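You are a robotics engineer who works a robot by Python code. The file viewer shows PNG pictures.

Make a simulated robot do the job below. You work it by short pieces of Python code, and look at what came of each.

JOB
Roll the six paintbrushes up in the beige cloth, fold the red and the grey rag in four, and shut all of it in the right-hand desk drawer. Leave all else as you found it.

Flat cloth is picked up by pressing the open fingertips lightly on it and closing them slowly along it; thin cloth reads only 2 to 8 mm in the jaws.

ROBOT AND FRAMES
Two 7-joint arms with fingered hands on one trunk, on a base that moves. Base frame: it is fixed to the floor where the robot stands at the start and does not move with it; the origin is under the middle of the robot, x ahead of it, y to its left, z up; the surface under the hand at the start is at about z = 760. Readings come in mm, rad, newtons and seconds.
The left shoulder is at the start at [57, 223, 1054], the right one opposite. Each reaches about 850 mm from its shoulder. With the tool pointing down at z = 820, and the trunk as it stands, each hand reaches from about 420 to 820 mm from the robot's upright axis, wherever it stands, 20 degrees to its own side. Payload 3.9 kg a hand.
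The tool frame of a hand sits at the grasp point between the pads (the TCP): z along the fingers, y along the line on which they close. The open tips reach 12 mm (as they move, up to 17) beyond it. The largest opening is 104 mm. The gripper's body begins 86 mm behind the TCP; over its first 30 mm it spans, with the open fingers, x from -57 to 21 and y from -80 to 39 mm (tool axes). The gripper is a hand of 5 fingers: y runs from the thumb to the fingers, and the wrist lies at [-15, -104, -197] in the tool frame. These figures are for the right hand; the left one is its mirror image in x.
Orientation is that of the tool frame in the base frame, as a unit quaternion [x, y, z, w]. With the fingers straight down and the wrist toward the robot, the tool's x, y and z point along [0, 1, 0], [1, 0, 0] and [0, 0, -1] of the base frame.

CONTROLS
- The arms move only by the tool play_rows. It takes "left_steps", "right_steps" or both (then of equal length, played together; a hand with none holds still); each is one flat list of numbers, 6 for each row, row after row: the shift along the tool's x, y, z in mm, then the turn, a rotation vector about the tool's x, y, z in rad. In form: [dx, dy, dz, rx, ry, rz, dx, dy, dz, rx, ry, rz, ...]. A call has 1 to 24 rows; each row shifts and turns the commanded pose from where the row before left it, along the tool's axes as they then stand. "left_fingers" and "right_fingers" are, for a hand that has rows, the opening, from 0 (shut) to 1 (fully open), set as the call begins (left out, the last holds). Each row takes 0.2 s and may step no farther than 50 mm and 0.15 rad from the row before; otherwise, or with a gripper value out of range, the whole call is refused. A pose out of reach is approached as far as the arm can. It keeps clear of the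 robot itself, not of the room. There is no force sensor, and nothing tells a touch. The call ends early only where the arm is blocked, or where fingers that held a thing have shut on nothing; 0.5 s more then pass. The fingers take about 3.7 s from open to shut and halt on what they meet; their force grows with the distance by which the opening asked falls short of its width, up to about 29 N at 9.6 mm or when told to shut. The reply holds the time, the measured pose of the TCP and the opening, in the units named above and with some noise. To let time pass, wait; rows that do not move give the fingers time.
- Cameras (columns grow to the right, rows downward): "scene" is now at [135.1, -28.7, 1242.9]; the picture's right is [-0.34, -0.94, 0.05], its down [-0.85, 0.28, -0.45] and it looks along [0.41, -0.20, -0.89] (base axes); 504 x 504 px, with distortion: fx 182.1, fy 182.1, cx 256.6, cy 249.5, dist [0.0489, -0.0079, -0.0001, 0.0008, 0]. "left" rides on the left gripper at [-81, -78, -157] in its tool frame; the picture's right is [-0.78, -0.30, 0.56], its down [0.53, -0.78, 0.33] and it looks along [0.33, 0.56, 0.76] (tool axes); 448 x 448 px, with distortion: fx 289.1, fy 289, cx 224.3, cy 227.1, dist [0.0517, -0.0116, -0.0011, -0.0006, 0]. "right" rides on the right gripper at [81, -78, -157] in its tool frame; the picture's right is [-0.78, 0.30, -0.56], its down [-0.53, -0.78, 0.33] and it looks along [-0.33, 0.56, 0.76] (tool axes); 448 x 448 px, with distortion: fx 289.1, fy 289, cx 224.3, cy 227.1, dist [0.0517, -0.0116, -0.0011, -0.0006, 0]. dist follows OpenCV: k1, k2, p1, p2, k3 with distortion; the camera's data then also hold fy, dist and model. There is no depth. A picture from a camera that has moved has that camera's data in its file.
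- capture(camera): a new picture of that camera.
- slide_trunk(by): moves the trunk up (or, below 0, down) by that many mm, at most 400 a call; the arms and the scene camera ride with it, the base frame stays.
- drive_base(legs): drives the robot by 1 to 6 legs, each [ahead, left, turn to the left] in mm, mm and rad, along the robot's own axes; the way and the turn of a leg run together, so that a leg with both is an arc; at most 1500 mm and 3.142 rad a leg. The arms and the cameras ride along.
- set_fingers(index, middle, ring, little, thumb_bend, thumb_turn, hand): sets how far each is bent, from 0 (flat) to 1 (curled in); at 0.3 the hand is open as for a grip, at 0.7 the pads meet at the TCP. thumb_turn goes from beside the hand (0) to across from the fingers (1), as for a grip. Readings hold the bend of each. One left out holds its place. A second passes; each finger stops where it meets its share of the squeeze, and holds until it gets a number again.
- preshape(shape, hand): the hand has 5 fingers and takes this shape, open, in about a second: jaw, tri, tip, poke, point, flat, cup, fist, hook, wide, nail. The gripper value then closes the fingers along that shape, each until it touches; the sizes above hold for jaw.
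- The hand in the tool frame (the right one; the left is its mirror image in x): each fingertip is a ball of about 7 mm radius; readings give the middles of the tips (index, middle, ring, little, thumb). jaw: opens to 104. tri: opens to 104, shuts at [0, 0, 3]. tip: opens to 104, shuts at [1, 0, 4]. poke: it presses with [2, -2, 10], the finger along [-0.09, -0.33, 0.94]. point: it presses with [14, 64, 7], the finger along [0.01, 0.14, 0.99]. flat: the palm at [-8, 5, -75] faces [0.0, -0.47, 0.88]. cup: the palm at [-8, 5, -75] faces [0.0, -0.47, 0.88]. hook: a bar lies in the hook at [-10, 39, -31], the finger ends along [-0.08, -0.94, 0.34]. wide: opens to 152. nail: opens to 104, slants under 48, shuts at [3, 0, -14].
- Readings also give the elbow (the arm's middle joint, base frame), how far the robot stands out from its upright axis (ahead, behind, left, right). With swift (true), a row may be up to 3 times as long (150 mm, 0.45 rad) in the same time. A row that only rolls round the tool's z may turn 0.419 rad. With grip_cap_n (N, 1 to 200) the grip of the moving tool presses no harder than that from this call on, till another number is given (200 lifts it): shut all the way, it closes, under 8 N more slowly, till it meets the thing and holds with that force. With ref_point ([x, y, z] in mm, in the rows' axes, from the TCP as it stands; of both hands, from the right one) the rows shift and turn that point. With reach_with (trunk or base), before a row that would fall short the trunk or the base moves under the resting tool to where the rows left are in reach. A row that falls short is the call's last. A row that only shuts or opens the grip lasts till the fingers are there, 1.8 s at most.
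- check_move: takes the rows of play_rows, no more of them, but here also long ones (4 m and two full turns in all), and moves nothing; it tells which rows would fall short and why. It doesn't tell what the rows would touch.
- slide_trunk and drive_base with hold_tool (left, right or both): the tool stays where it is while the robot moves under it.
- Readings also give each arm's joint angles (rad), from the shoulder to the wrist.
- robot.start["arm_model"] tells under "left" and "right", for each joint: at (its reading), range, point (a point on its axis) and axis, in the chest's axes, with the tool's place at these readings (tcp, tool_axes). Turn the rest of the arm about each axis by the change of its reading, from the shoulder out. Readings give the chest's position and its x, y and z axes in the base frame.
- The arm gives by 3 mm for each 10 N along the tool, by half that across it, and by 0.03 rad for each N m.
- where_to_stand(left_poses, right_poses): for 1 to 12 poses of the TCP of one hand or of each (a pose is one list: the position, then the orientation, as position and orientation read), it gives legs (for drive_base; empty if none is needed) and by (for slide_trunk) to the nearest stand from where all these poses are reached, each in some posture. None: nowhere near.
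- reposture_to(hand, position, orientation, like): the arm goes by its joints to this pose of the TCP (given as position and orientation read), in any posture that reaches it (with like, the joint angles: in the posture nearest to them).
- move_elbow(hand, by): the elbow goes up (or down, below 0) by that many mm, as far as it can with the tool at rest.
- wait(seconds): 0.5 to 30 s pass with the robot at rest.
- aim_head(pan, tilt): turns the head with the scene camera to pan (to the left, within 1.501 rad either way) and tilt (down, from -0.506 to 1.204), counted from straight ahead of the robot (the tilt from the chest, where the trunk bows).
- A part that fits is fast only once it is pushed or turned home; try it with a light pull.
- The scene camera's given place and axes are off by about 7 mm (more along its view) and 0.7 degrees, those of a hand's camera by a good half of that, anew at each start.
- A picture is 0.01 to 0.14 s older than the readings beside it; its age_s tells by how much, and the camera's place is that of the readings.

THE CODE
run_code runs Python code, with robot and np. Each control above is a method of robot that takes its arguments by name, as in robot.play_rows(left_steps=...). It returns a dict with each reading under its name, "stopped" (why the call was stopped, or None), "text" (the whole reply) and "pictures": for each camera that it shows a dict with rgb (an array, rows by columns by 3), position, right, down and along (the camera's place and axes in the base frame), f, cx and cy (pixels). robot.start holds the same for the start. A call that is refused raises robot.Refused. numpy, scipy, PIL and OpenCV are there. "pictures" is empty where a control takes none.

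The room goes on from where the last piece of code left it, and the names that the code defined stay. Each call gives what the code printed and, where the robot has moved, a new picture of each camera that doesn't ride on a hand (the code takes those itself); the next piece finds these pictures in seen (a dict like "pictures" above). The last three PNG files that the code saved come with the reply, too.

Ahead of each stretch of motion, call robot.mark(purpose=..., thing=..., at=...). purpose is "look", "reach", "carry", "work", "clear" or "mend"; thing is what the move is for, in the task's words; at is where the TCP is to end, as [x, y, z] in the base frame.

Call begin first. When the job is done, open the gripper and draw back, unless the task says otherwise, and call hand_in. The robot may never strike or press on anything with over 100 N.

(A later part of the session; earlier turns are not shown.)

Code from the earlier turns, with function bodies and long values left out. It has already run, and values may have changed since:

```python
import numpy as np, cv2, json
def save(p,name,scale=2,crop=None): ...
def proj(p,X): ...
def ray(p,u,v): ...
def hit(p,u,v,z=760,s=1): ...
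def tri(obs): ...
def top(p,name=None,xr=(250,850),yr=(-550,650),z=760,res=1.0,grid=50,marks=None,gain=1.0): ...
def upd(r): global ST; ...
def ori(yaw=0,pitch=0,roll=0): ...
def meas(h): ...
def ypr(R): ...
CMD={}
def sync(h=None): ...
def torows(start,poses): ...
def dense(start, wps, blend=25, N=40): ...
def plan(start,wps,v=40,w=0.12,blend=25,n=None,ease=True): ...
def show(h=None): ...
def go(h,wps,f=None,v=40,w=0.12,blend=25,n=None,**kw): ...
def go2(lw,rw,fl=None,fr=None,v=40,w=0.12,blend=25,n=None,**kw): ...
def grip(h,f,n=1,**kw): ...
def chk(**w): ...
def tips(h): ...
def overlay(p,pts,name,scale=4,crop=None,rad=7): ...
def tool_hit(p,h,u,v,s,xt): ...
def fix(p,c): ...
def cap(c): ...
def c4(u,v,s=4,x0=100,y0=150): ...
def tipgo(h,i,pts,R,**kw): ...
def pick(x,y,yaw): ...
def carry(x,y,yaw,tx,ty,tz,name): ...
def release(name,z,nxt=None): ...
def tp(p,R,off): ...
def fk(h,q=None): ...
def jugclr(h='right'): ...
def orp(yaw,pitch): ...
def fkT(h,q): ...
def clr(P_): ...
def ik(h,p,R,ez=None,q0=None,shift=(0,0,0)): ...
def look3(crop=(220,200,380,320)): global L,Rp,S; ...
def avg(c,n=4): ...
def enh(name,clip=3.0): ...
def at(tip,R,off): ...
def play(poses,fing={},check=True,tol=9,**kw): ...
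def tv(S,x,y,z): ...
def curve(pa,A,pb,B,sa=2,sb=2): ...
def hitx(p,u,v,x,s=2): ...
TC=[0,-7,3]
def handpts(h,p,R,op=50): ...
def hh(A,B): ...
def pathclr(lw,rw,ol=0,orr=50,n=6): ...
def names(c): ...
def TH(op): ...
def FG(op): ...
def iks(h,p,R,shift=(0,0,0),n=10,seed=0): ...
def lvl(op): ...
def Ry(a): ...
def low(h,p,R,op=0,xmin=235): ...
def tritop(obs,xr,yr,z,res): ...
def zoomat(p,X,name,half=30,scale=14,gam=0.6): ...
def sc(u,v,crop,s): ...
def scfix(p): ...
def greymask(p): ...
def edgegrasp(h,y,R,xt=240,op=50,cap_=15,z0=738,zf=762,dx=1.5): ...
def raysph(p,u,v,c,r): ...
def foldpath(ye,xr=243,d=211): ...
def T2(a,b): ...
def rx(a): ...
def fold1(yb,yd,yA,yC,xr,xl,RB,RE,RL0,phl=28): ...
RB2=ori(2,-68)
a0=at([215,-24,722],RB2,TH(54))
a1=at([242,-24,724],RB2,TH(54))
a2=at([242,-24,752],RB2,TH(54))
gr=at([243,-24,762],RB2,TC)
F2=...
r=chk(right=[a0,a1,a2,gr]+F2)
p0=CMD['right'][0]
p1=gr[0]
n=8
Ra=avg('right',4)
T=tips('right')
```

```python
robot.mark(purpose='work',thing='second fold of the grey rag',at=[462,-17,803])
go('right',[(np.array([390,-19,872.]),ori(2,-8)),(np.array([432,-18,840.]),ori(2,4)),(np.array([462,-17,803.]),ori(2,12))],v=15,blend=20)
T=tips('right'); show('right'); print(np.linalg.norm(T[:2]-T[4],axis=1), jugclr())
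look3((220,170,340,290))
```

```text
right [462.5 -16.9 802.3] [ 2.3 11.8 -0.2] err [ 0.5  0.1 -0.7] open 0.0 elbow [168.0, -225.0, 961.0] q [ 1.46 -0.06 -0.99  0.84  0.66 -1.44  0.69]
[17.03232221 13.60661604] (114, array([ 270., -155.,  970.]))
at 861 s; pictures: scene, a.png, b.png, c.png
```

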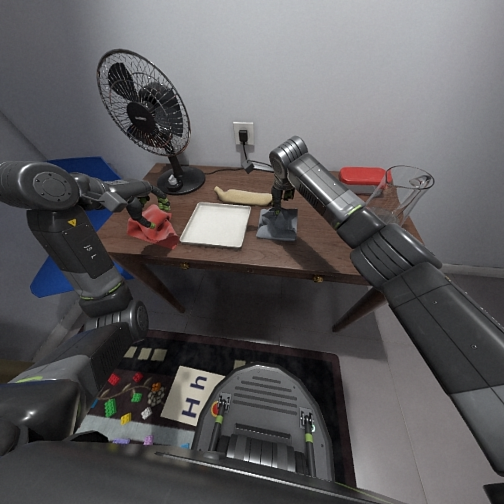

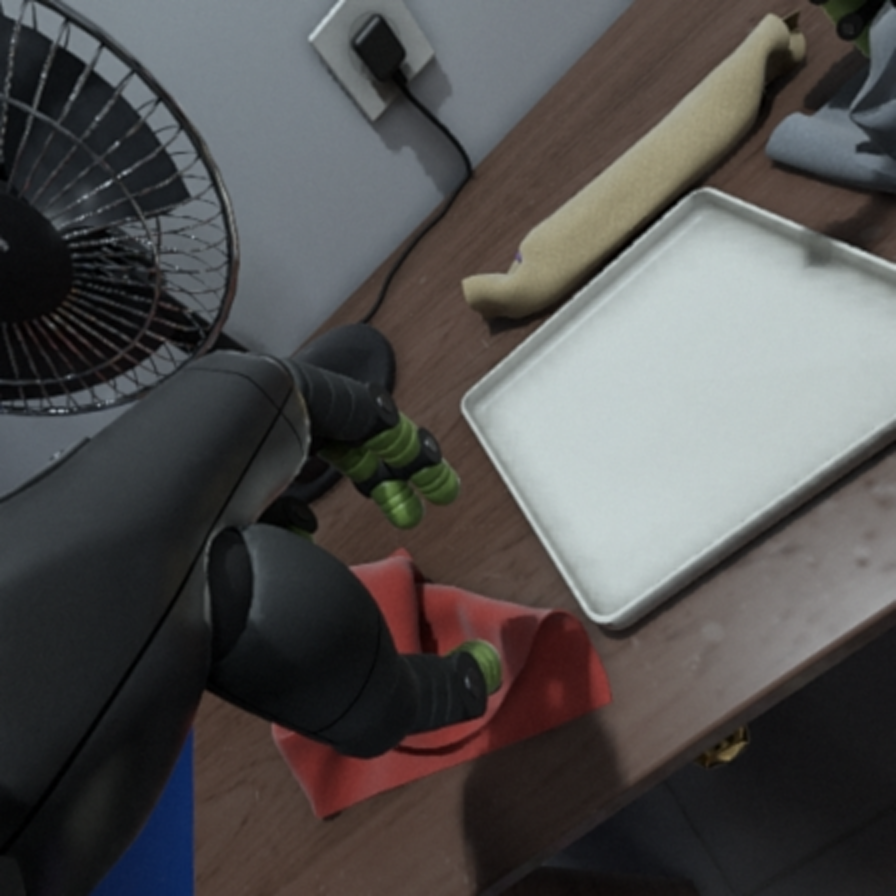

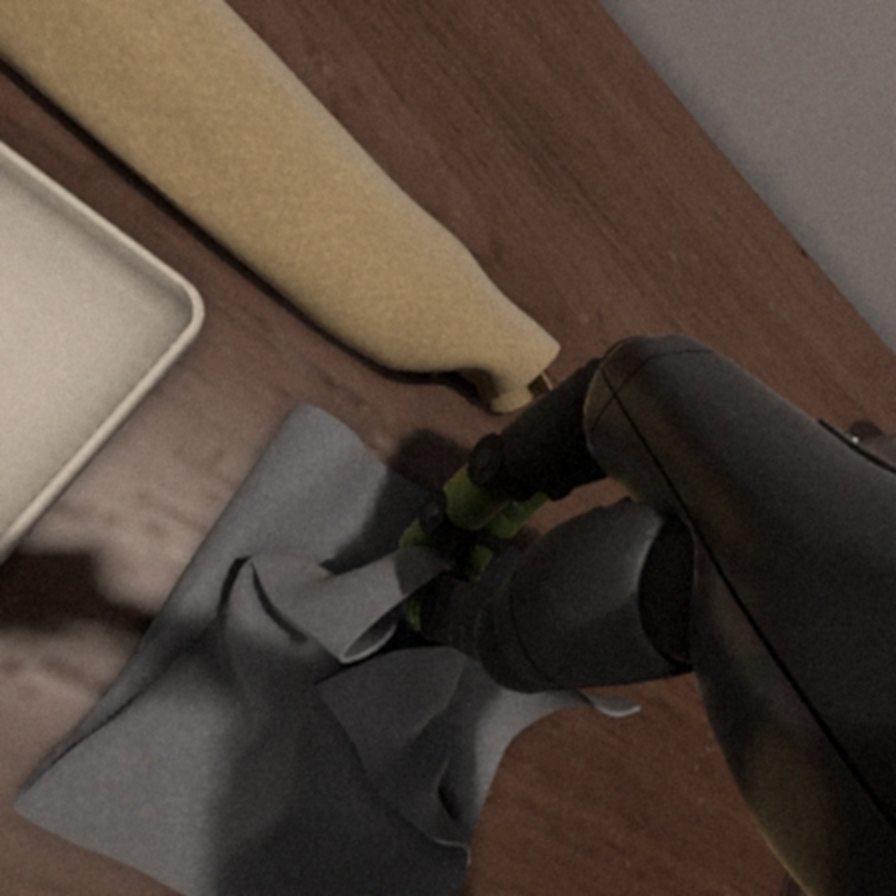

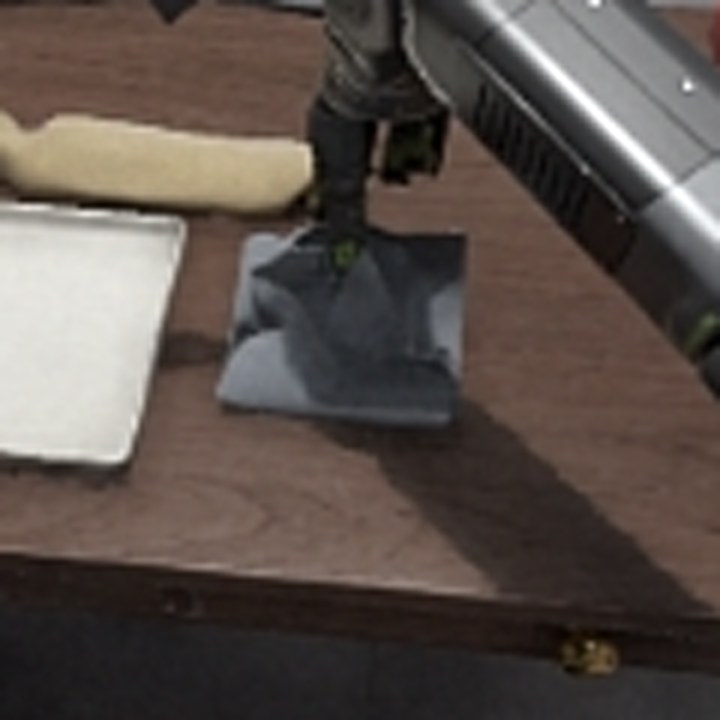

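```python
Sa=avg('scene',8); Ra=avg('right',6); La=avg('left',4)
top(scfix(Sa),'a.png',xr=(320,530),yr=(-120,80),z=770,res=0.25,grid=20,gain=1.3)
save(Ra,'b.png',4,(0,190,330,448)); enh('b.png')
save(La,'c.png',10,(365,0,448,100)); enh('c.png')
```

```text
at 861 s; pictures: a.png, b.png, c.png
```

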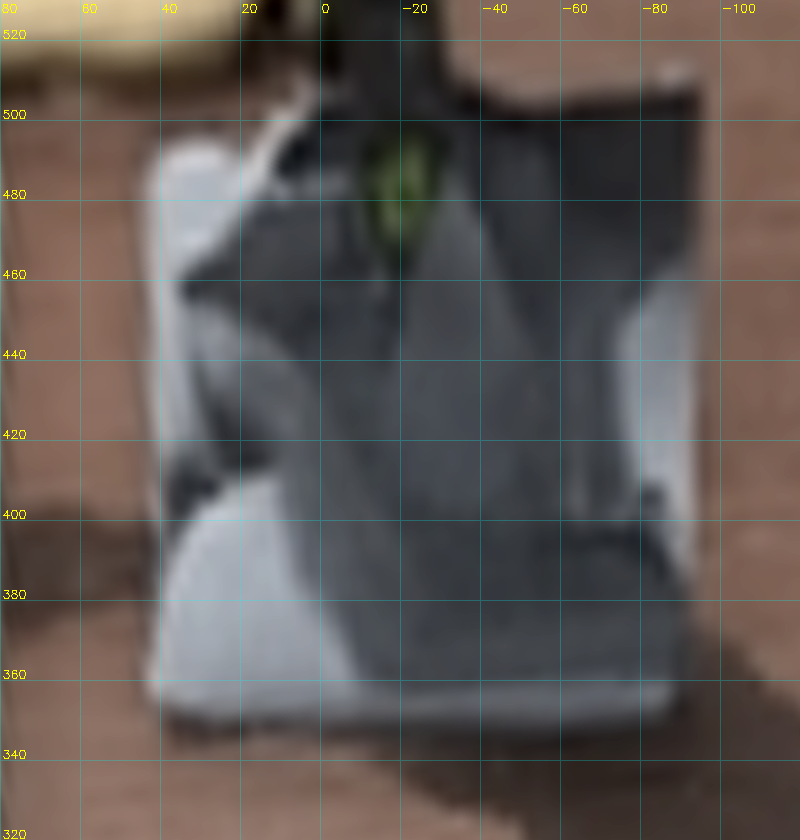

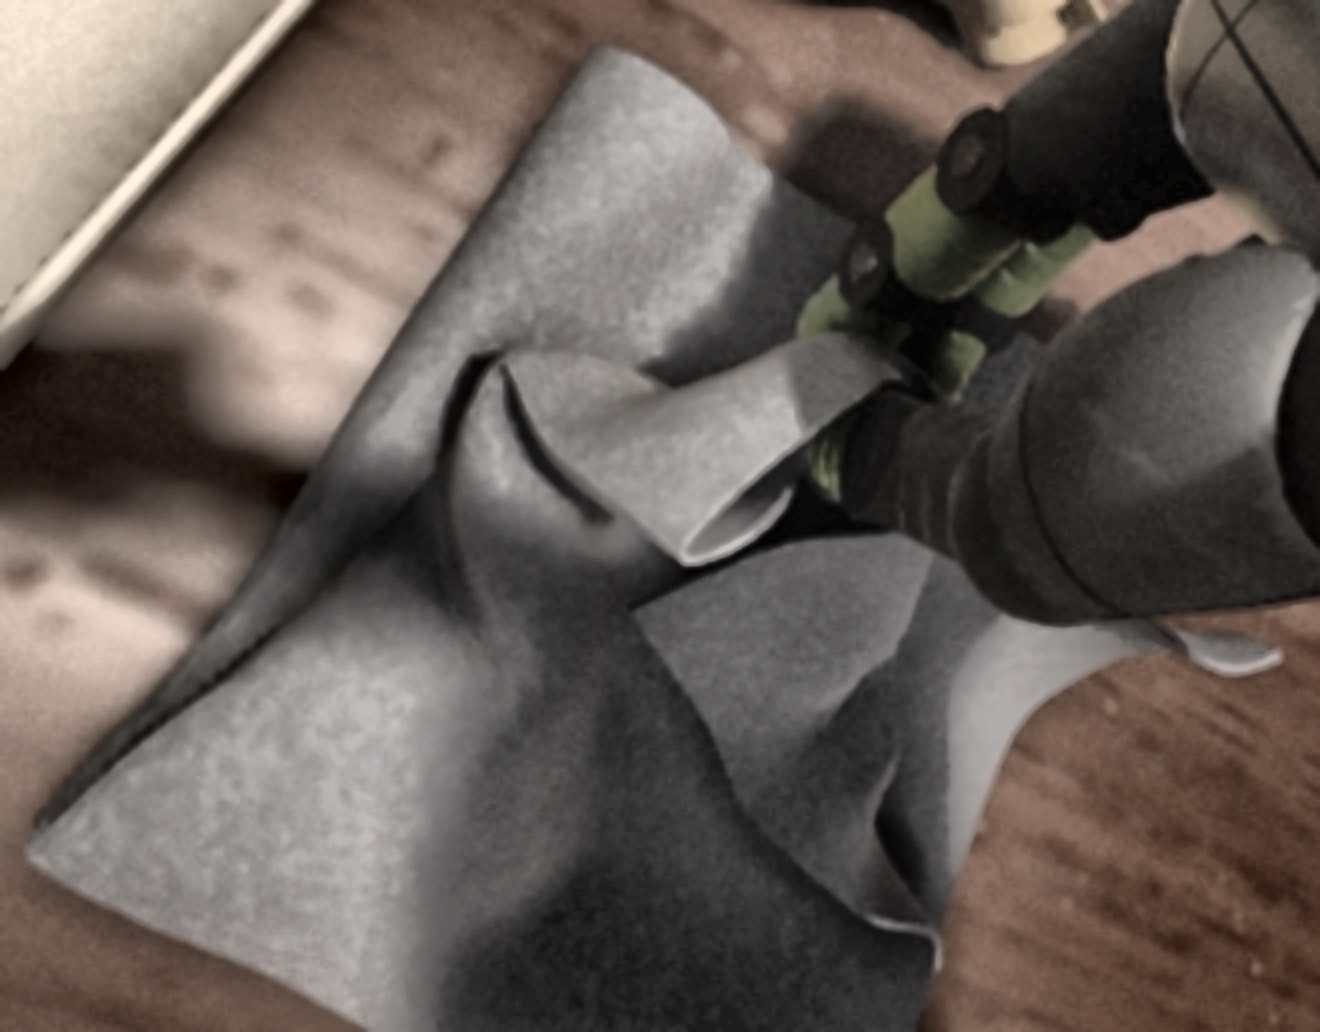

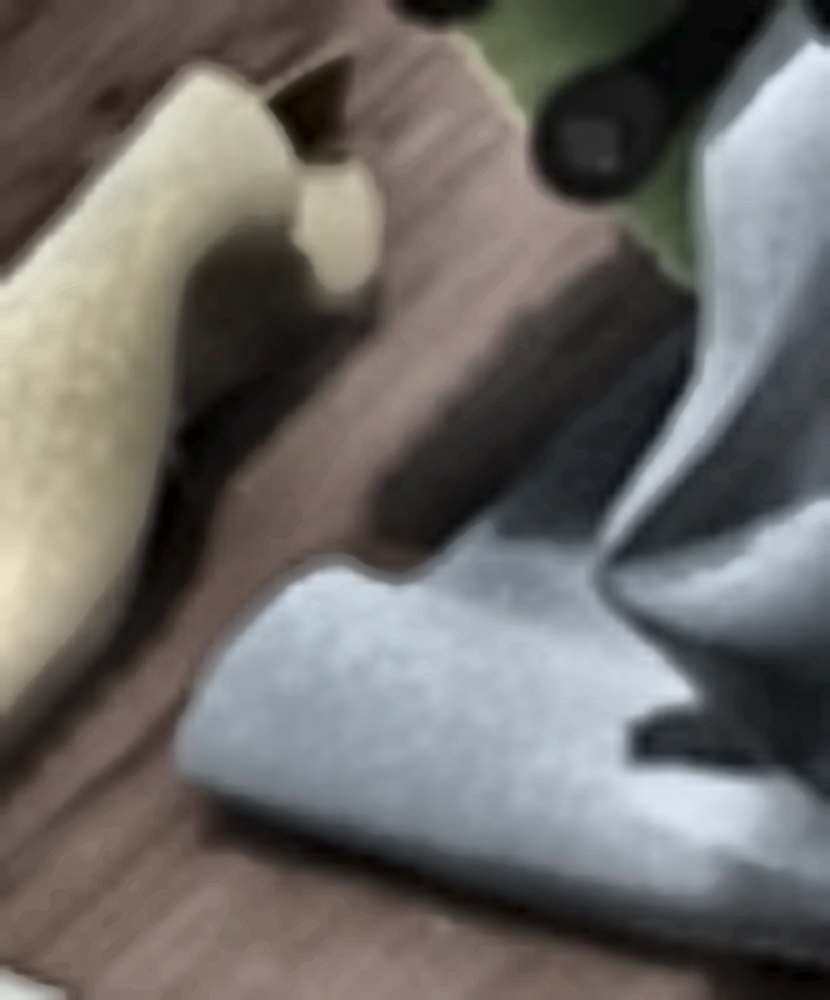

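```python
W=[(np.array([475,-17,790.]),ori(2,16)),(np.array([483,-17,781.]),ori(2,18))]
r=chk(right=W)
print(ik('right',*W[-1])[0].round(2), low('right',*W[-1],26))
if 'fall short' not in r['text']:
    robot.mark(purpose='work',thing='second fold of the grey rag',at=[483,-17,781])
    go('right',W,v=8,blend=6)
    T=tips('right'); show('right'); print(np.linalg.norm(T[:2]-T[4],axis=1))
    Sa=avg('scene',6); Ra=avg('right',4); La=avg('left',4)
    top(scfix(Sa),'a.png',xr=(320,530),yr=(-120,80),z=770,res=0.25,grid=20,gain=1.3)
    save(Ra,'b.png',3,(0,190,330,448)); enh('b.png')
    save(La,'c.png',8,(365,0,448,100)); enh('c.png')
```

```text
right hand would fall short: row 2 (row 2: the arm is stretched; short by 5.0 mm and 0.017 rad; the last pose is in reach with the trunk moved by -150.0 mm; with reach_with the robot looks for a place from which the rows are in reach)
right fingertips at the last pose, as now bent (base frame): [[485.0, -8.0, 776.0], [484.0, -24.0, 776.0], [500.0, -41.0, 845.0], [502.0, -53.0, 849.0], [472.0, -18.0, 781.0]]
[ 1.59 -0.25 -0.93  0.3   0.73 -1.31  0.47] 765.0
at 861 s; pictures: scene
```

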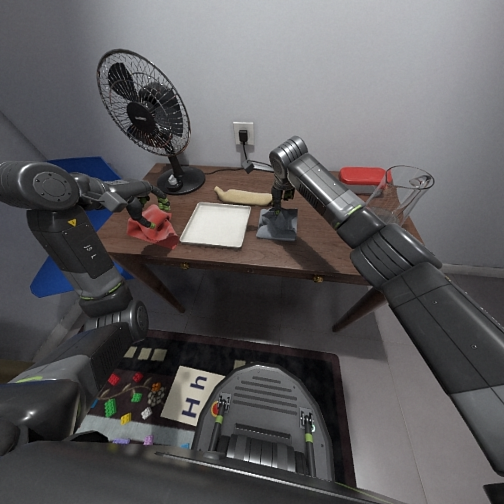

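```python
W=[(np.array([475,-17,790.]),ori(3,13)),(np.array([483,-17,781.]),ori(4,14))]
r=chk(right=W)
if 'fall short' not in r['text']:
    robot.mark(purpose='work',thing='second fold of the grey rag',at=[483,-17,781])
    go('right',W,v=8,blend=6)
    T=tips('right'); show('right'); print(np.linalg.norm(T[:2]-T[4],axis=1))
    Sa=avg('scene',6); Ra=avg('right',4); La=avg('left',4)
    top(scfix(Sa),'a.png',xr=(320,530),yr=(-120,80),z=770,res=0.25,grid=20,gain=1.3)
    save(Ra,'b.png',3,(0,190,330,448)); enh('b.png')
    save(La,'c.png',8,(365,0,448,100)); enh('c.png')
```

```text
every row is in reach
right fingertips at the last pose, as now bent (base frame): [[485.0, -8.0, 776.0], [485.0, -24.0, 776.0], [496.0, -41.0, 846.0], [498.0, -53.0, 850.0], [472.0, -19.0, 780.0]]
right [484.2 -16.5 781.1] [ 4.2 13.7  0.2] err [1.2 0.5 0.1] open 0.0 elbow [169.0, -194.0, 989.0] q [ 1.54 -0.15 -1.11  0.51  0.84 -1.27  0.56]
[16.99411663 13.59043781]
at 863 s; pictures: scene, a.png, b.png, c.png
```

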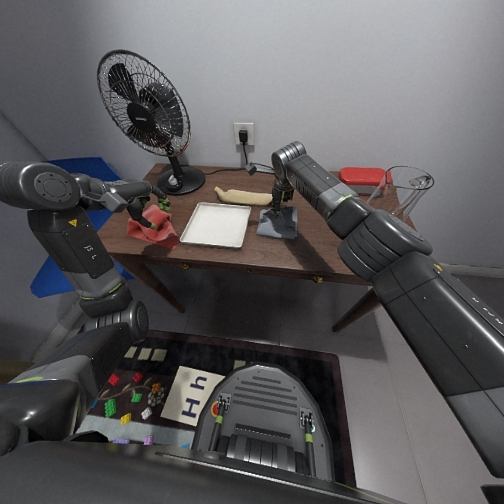

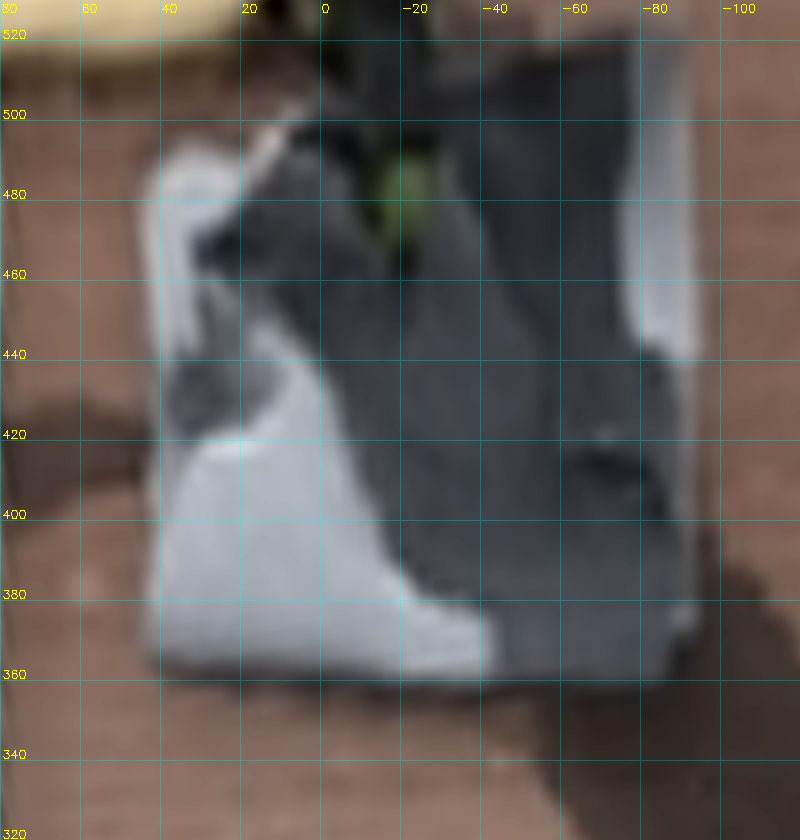

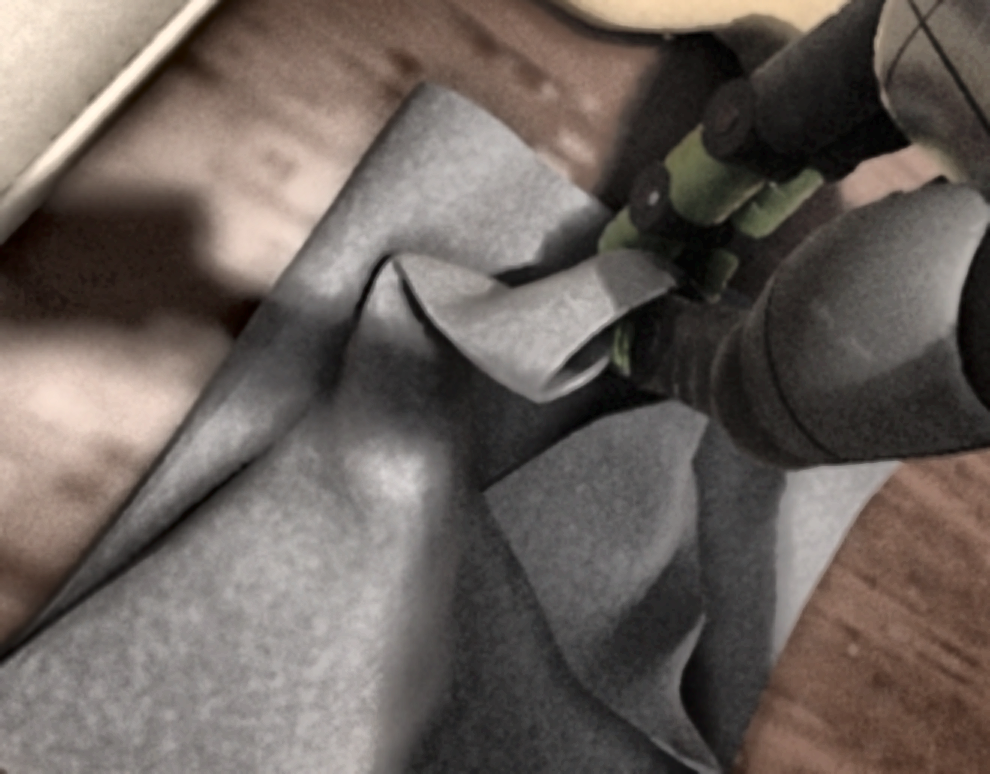

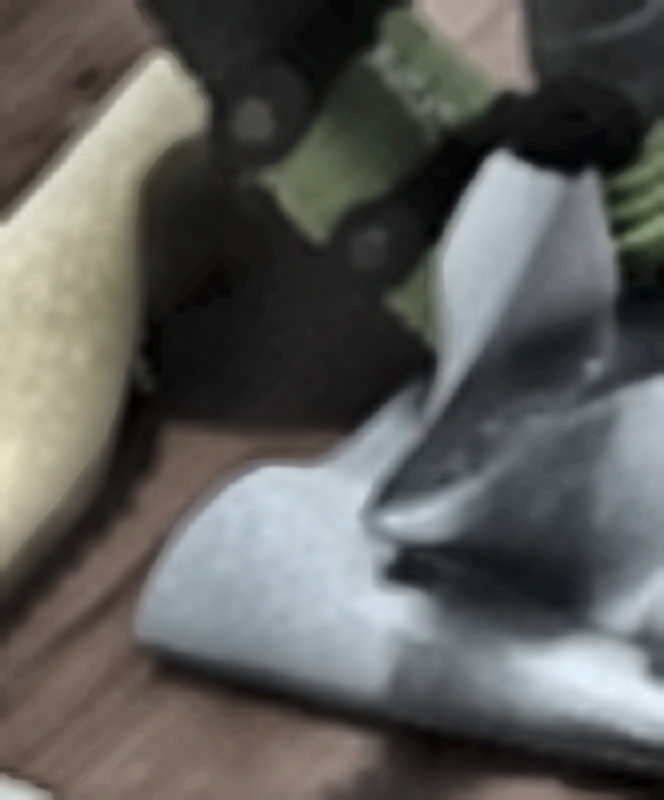

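```python
robot.mark(purpose='clear',thing='grey rag, folded in four',at=[440,-70,865])
R_=CMD['right'][1]
play({'right':[(np.array([484,-17,782.]),R_)]*3},{'right':0.3})
go('right',[(np.array([488,-17,815.]),ori(4,10)),(np.array([455,-70,865.]),ori(8,0))],v=20,blend=15)
show('right'); print(jugclr())
Sa=avg('scene',6); Ra=avg('right',4); La=avg('left',4)
top(scfix(Sa),'a.png',xr=(320,530),yr=(-120,80),z=770,res=0.25,grid=20,gain=1.2)
save(Ra,'b.png',3,(0,150,330,448)); enh('b.png')
save(La,'c.png',8,(365,0,448,100)); enh('c.png')
```

```text
right [454.9 -70.1 864.8] [7.9 0.2 0. ] err [-0.1 -0.1 -0.2] open 31.8 elbow [169.0, -335.0, 1000.0] q [ 1.59  0.28 -1.26  1.31  0.87 -1.34  0.85]
(74, array([ 266., -234., 1020.]))
at 866 s; pictures: scene, a.png, b.png, c.png
```

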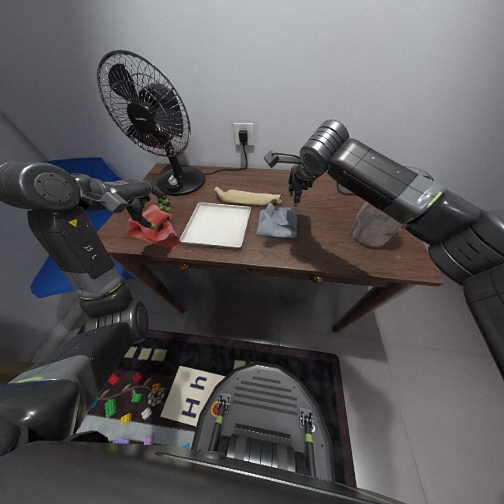

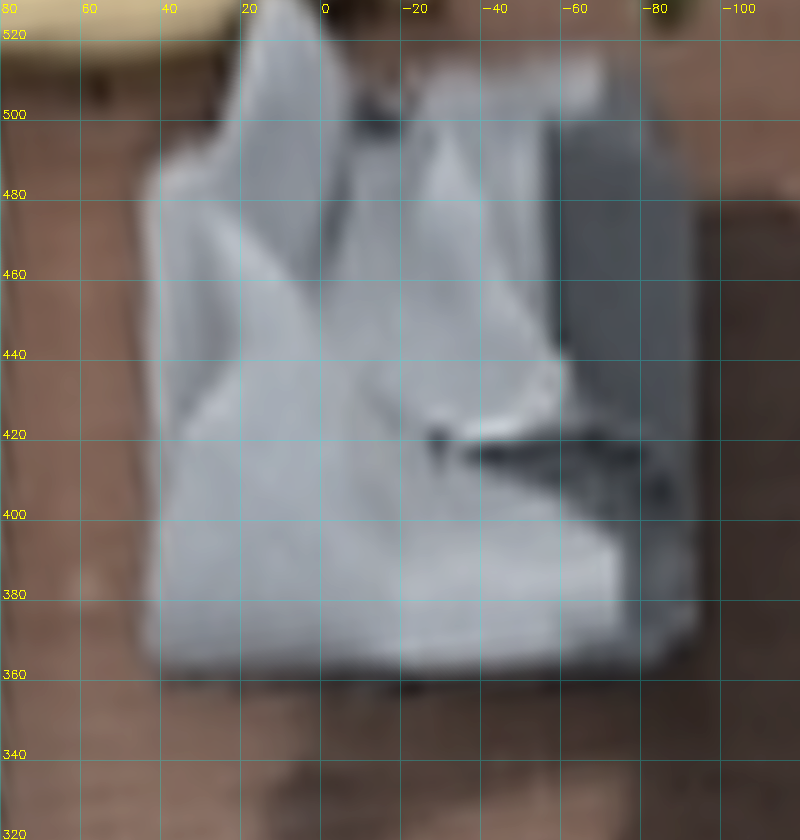

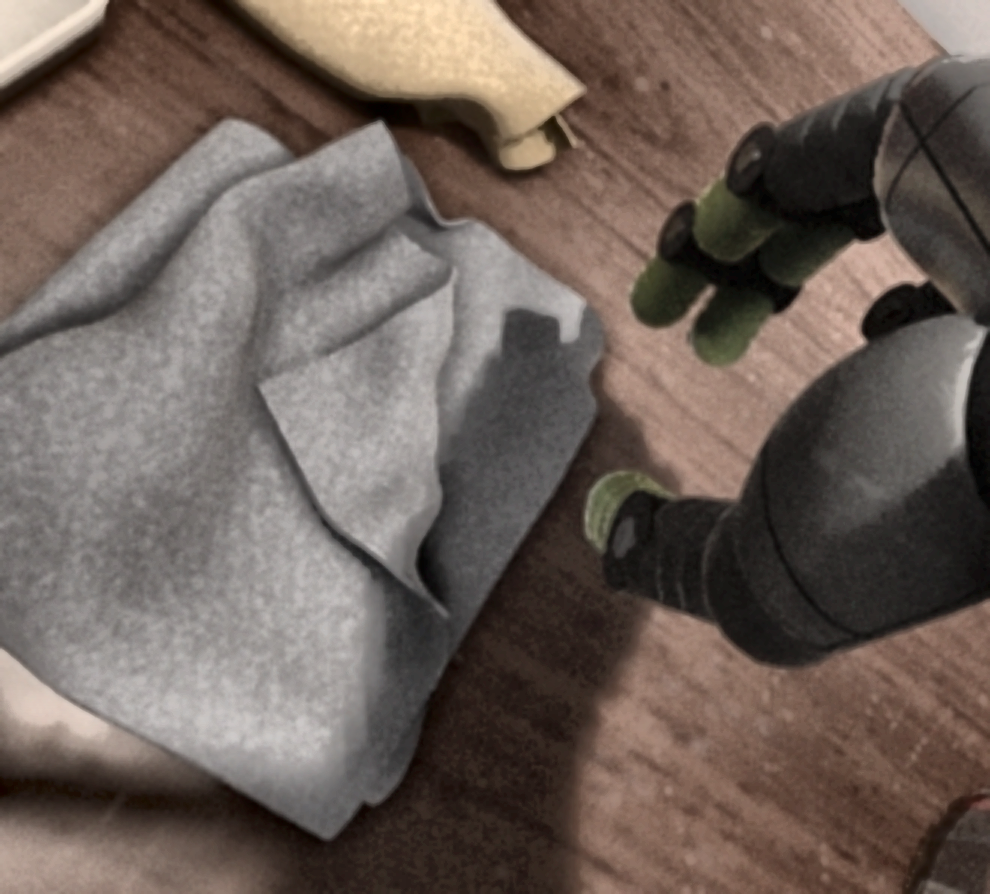

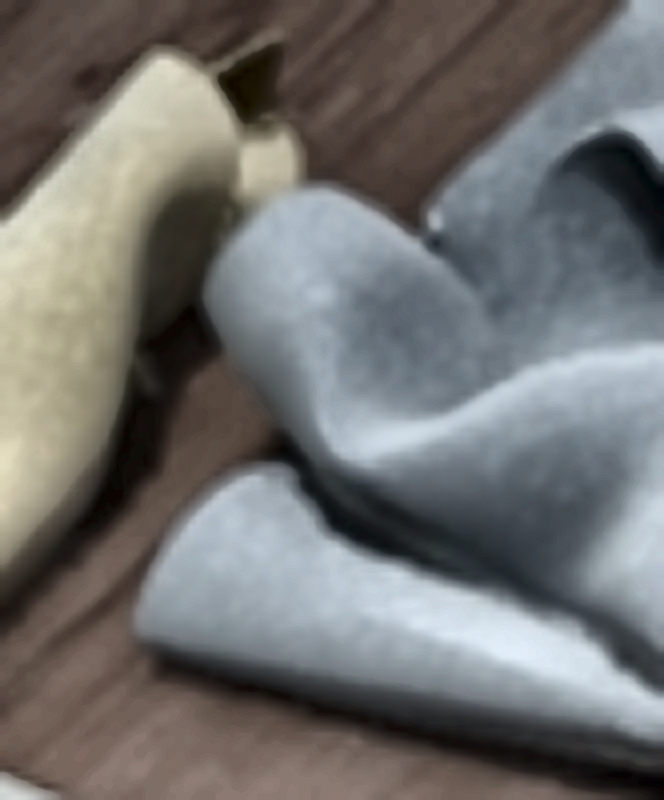

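```python
save(Ra,'a.png',8,(60,180,210,370)); enh('a.png')
save(La,'b.png',12,(385,0,448,80)); enh('b.png')
save(Sa,'c.png',20,(252,196,304,244)); enh('c.png')
```

```text
at 866 s; pictures: a.png, b.png, c.png
```

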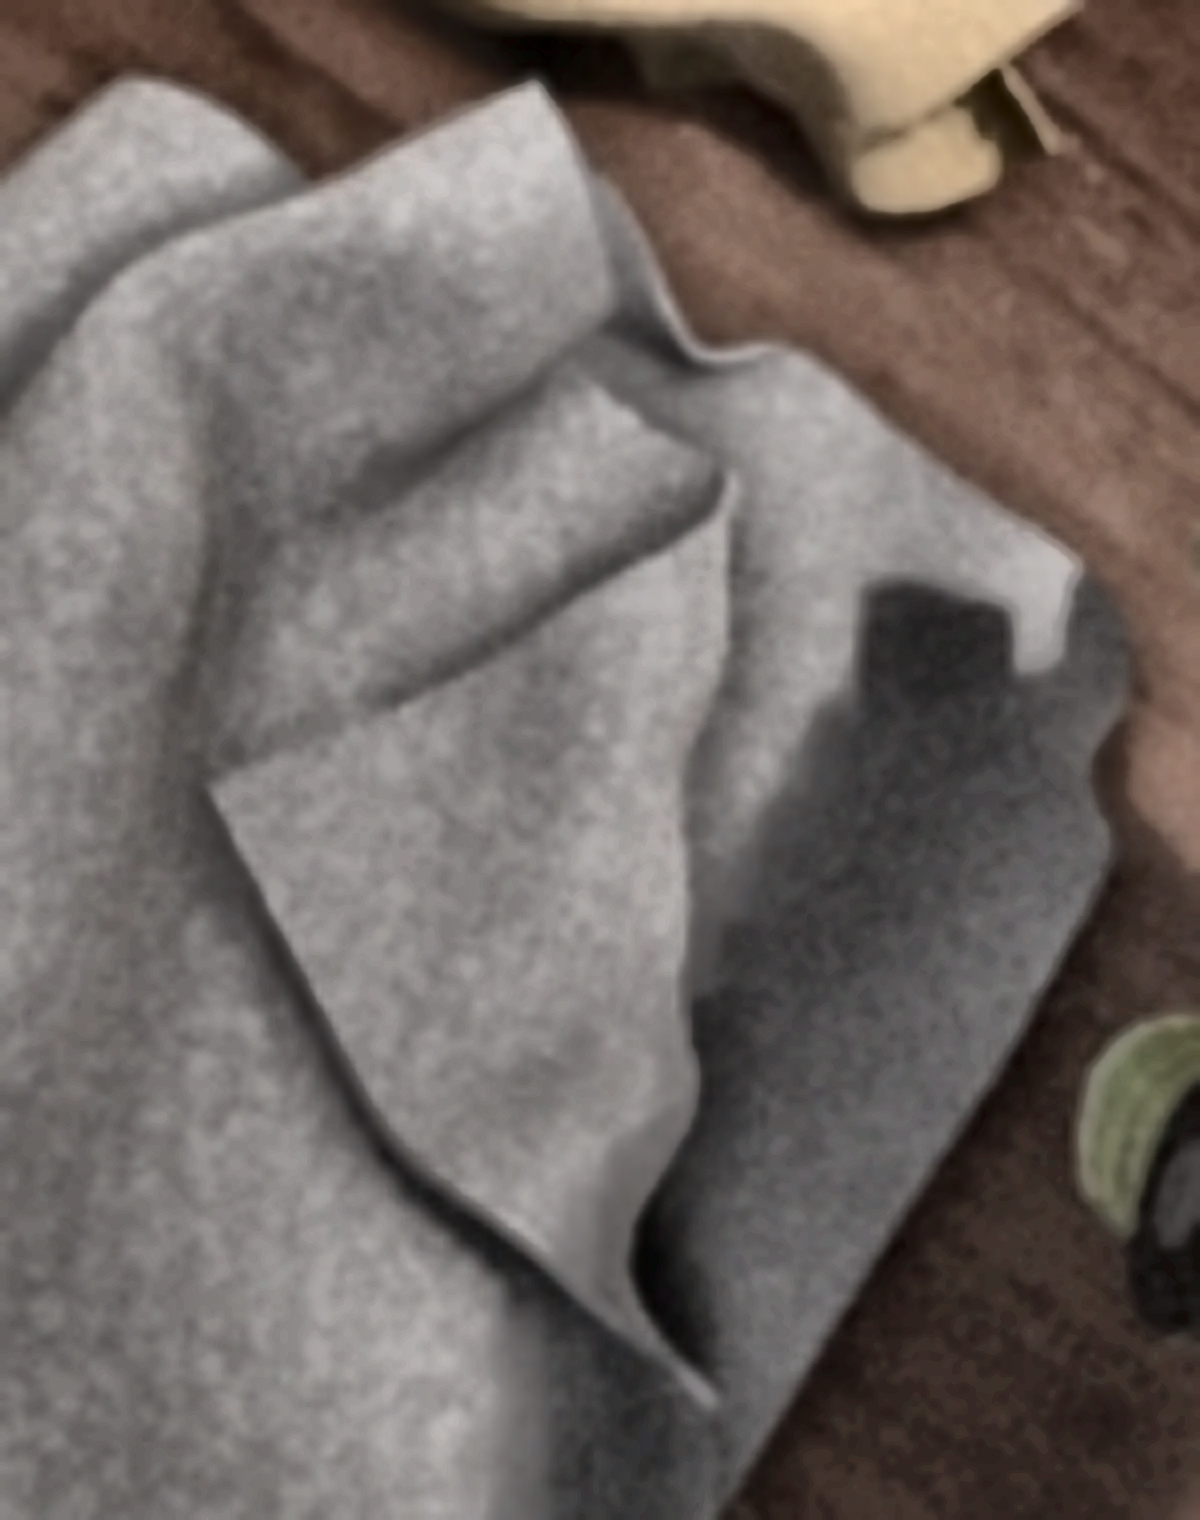

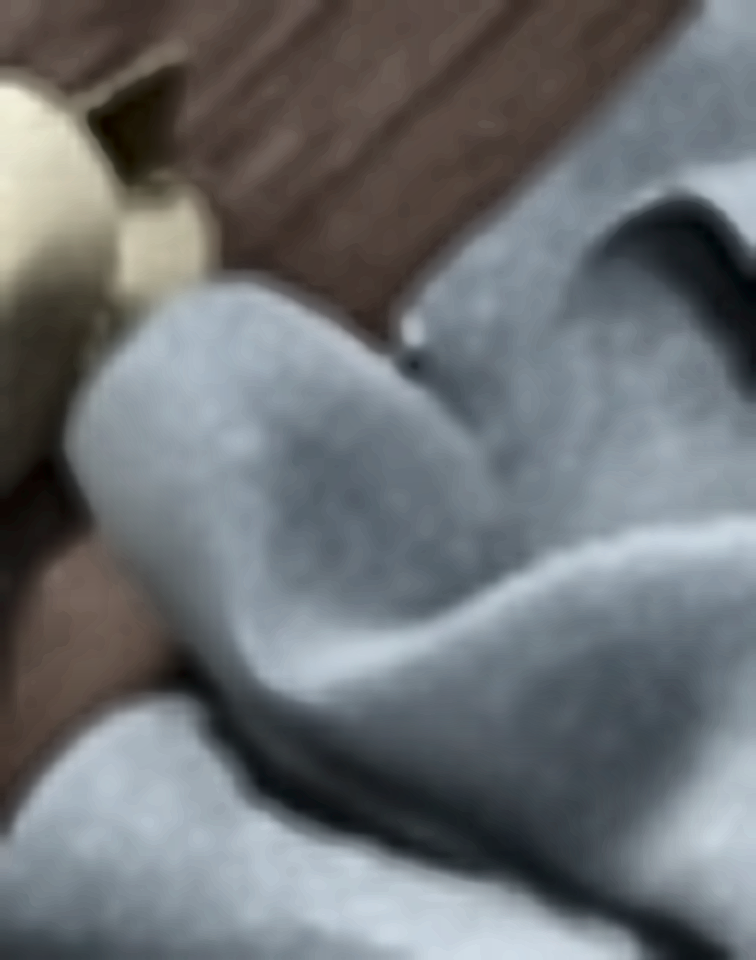

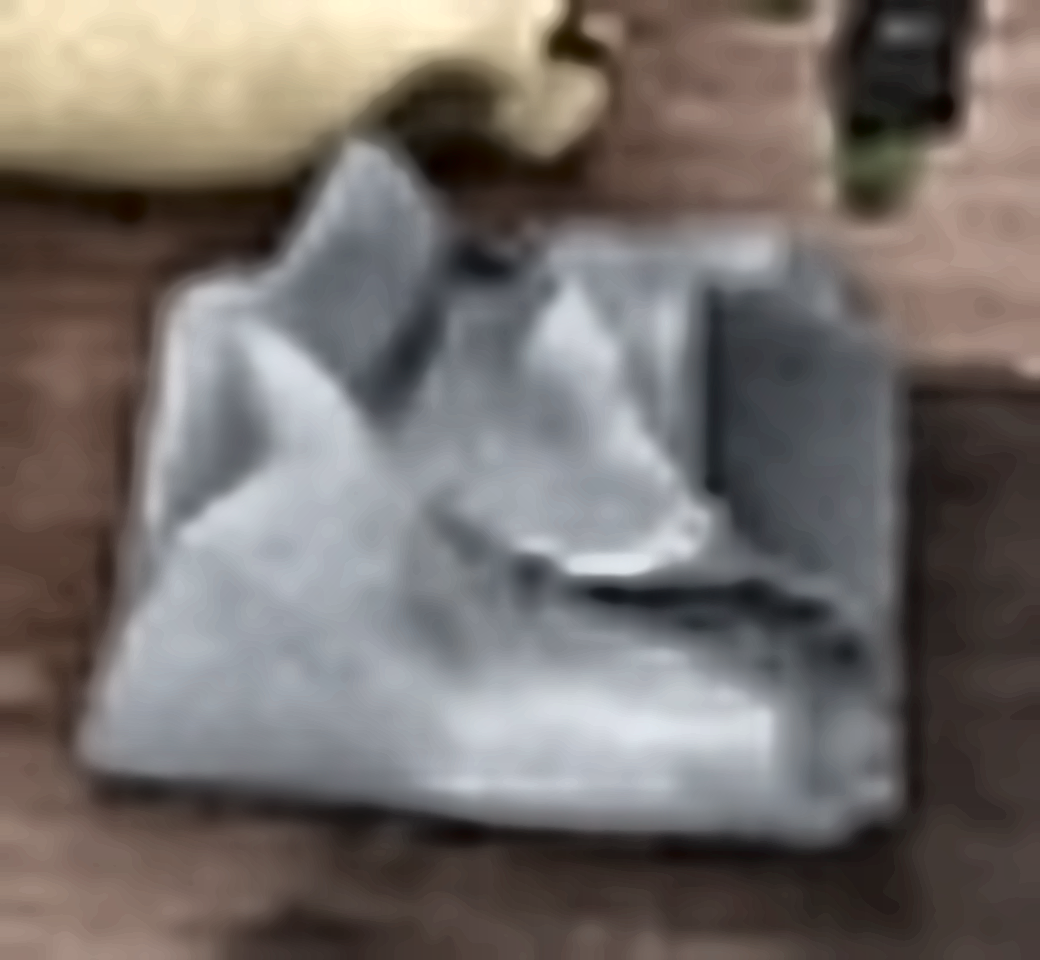

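```python
cr=(60,180,210,370); cs=(252,196,304,244); cl=(385,0,448,80)
SF=scfix(Sa)
def TS(a,b): X,e=tri([(Ra,*sc(*a,cr,8),1),(SF,*sc(*b,cs,20),1)]); return X.round(1),np.round(e,1)
def TL(a,b): X,e=tri([(Ra,*sc(*a,cr,8),1),(La,*sc(*b,cl,12),1)]); return X.round(1),np.round(e,1)
print('tip',TS((210,790),(440,495)))
print('arch top',TS((730,490),(570,280)),TL((730,490),(690,190)))
print('hem mid',TS((400,1165),(575,575)))
print('fold end',TS((715,1400),(830,600)))
print('left loop',TS((535,82),(365,140)),TL((535,82),(230,285)))
print('kink',TL((190,240),(270,690)))
print('roll corner',TL((1060,150),(180,50)), TS((1060,150),(610,25)))
for z in (770,776,782): print(z,[hit(Ra,*sc(u,v,cr,8),z).round().tolist() for u,v in [(210,790),(400,1165),(715,1400),(730,490),(1120,640),(1110,850)]])
```

```text
tip (array([436.9,  -7.7, 769.9]), array([4.1, 4.1]))
arch top (array([498.5, -28.8, 768.1]), array([2.7, 2.7])) (array([487.6, -26.2, 783. ]), array([3.1, 3.1]))
hem mid (array([416.9, -38.6, 773.9]), array([1.5, 1.5]))
fold end (array([415.6, -80.9, 773.6]), array([0.8, 0.8]))
left loop (array([512. ,  15.1, 787.9]), array([5., 5.])) (array([492.5,  15. , 810.9]), array([5.9, 5.9]))
kink (array([471.4,  31. , 785.8]), array([3., 3.]))
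roll corner (array([550.9, -31.1, 790.1]), array([1.2, 1.2])) (array([560.9, -33. , 779.6]), array([1.1, 1.1]))
770 [[437.0, -4.0, 770.0], [418.0, -41.0, 770.0], [416.0, -81.0, 770.0], [497.0, -26.0, 770.0], [514.0, -77.0, 770.0], [491.0, -90.0, 770.0]]
776 [[435.0, -3.0, 776.0], [417.0, -40.0, 776.0], [415.0, -79.0, 776.0], [494.0, -25.0, 776.0], [511.0, -75.0, 776.0], [488.0, -87.0, 776.0]]
782 [[433.0, -3.0, 782.0], [416.0, -39.0, 782.0], [414.0, -77.0, 782.0], [491.0, -25.0, 782.0], [507.0, -73.0, 782.0], [485.0, -85.0, 782.0]]
at 866 s; pictures: none, as the robot has not moved
```

```python
Rf=ori(-40,-8)
r=chk(right=[(np.array([446,-18,822.]),Rf),(np.array([446,-18,780.]),Rf),(np.array([470,-60,815.]),ori(-35,0)),(np.array([493,-92,783.]),ori(-30,5))])
if 'fall short' not in r['text']:
    robot.mark(purpose='mend',thing='dog-eared corner of the grey rag',at=[446,-18,780])
    go('right',[(np.array([446,-18,822.]),Rf)],f=0.32,v=25)
    show('right')
    Rb=avg('right',6)
    save(Rb,'a.png',4,(70,170,320,420)); enh('a.png')
```

```text
every row is in reach
right fingertips at the last pose, as now bent (base frame): [[517.0, -96.0, 777.0], [508.0, -111.0, 777.0], [479.0, -113.0, 838.0], [473.0, -122.0, 845.0], [473.0, -80.0, 782.0]]
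right [445.9 -18.6 822. ] [-40.   -7.9   0.2] err [-0.1 -0.6  0. ] open 33.4 elbow [173.0, -206.0, 1002.0] q [ 1.61 -0.11 -1.49  0.97  0.63 -1.71  1.72]
at 869 s; pictures: scene, a.png
```

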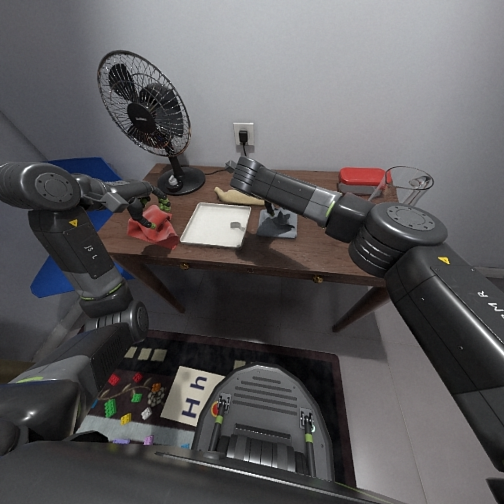

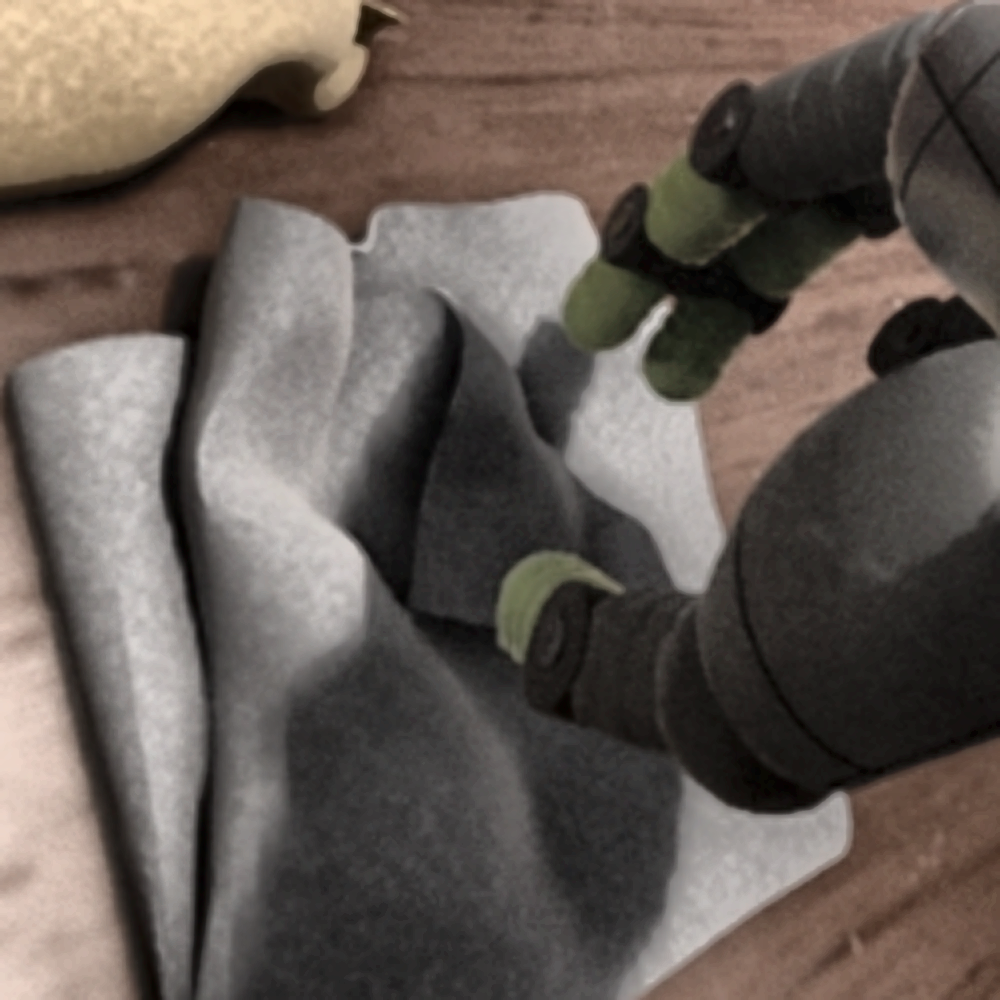

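```python
cb=(70,170,320,420)
def TB(a,b): X,e=tri([(Ra,*sc(*a,cr,8),1),(Rb,*sc(*b,cb,4),1)]); return X.round(1),np.round(e,1)
print('tip',TB((210,790),(410,610)))
print('arch top',TB((725,505),(460,330)))
print('left loop',TB((535,82),(243,200)))
print('kink',TB((190,240),(200,440)))
print('lower loop end',TB((125,78),(15,385)))
print('B corner',TB((1120,640),(578,200)))
print('notch',TB((715,362),(358,248)))
print('roll corner',TB((1060,150),(405,18)))
# hem match by epipolar search
for pb in [(428,470),(445,410),(418,540)]:
    best=min(((TB((u,790+(u-210)*(505-790)/(725-210)),pb)) for u in range(210,726,10)),key=lambda t:t[1][0]); print(pb,best)
top(Ra,'a.png',xr=(340,540),yr=(-120,70),z=776,res=0.22,grid=20); top(Rb,'b.png',xr=(340,540),yr=(-120,70),z=776,res=0.22,grid=20)
```

```text
tip (array([435.7,  -3.7, 775.2]), array([0.5, 0.5]))
arch top (array([484.1, -24. , 788.3]), array([1.7, 1.7]))
left loop (array([506.2,  19.1, 799.1]), array([0.6, 0.6]))
kink (array([470.1,  32.2, 792.7]), array([1.1, 1.1]))
lower loop end (array([489.1,  50.7, 773. ]), array([0.7, 0.7]))
B corner (array([513.3, -75.6, 775.4]), array([1.8, 1.8]))
notch (array([506.9, -15. , 774.3]), array([0.3, 0.3]))
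roll corner (array([550.7, -30.2, 793.1]), array([0.7, 0.7]))
(428, 470) (array([459.1, -13.1, 779. ]), array([0.1, 0.1]))
(445, 410) (array([468.4, -17.2, 784. ]), array([0.1, 0.1]))
(418, 540) (array([447.4,  -8.4, 776.8]), array([0., 0.]))
at 869 s; pictures: a.png, b.png
```

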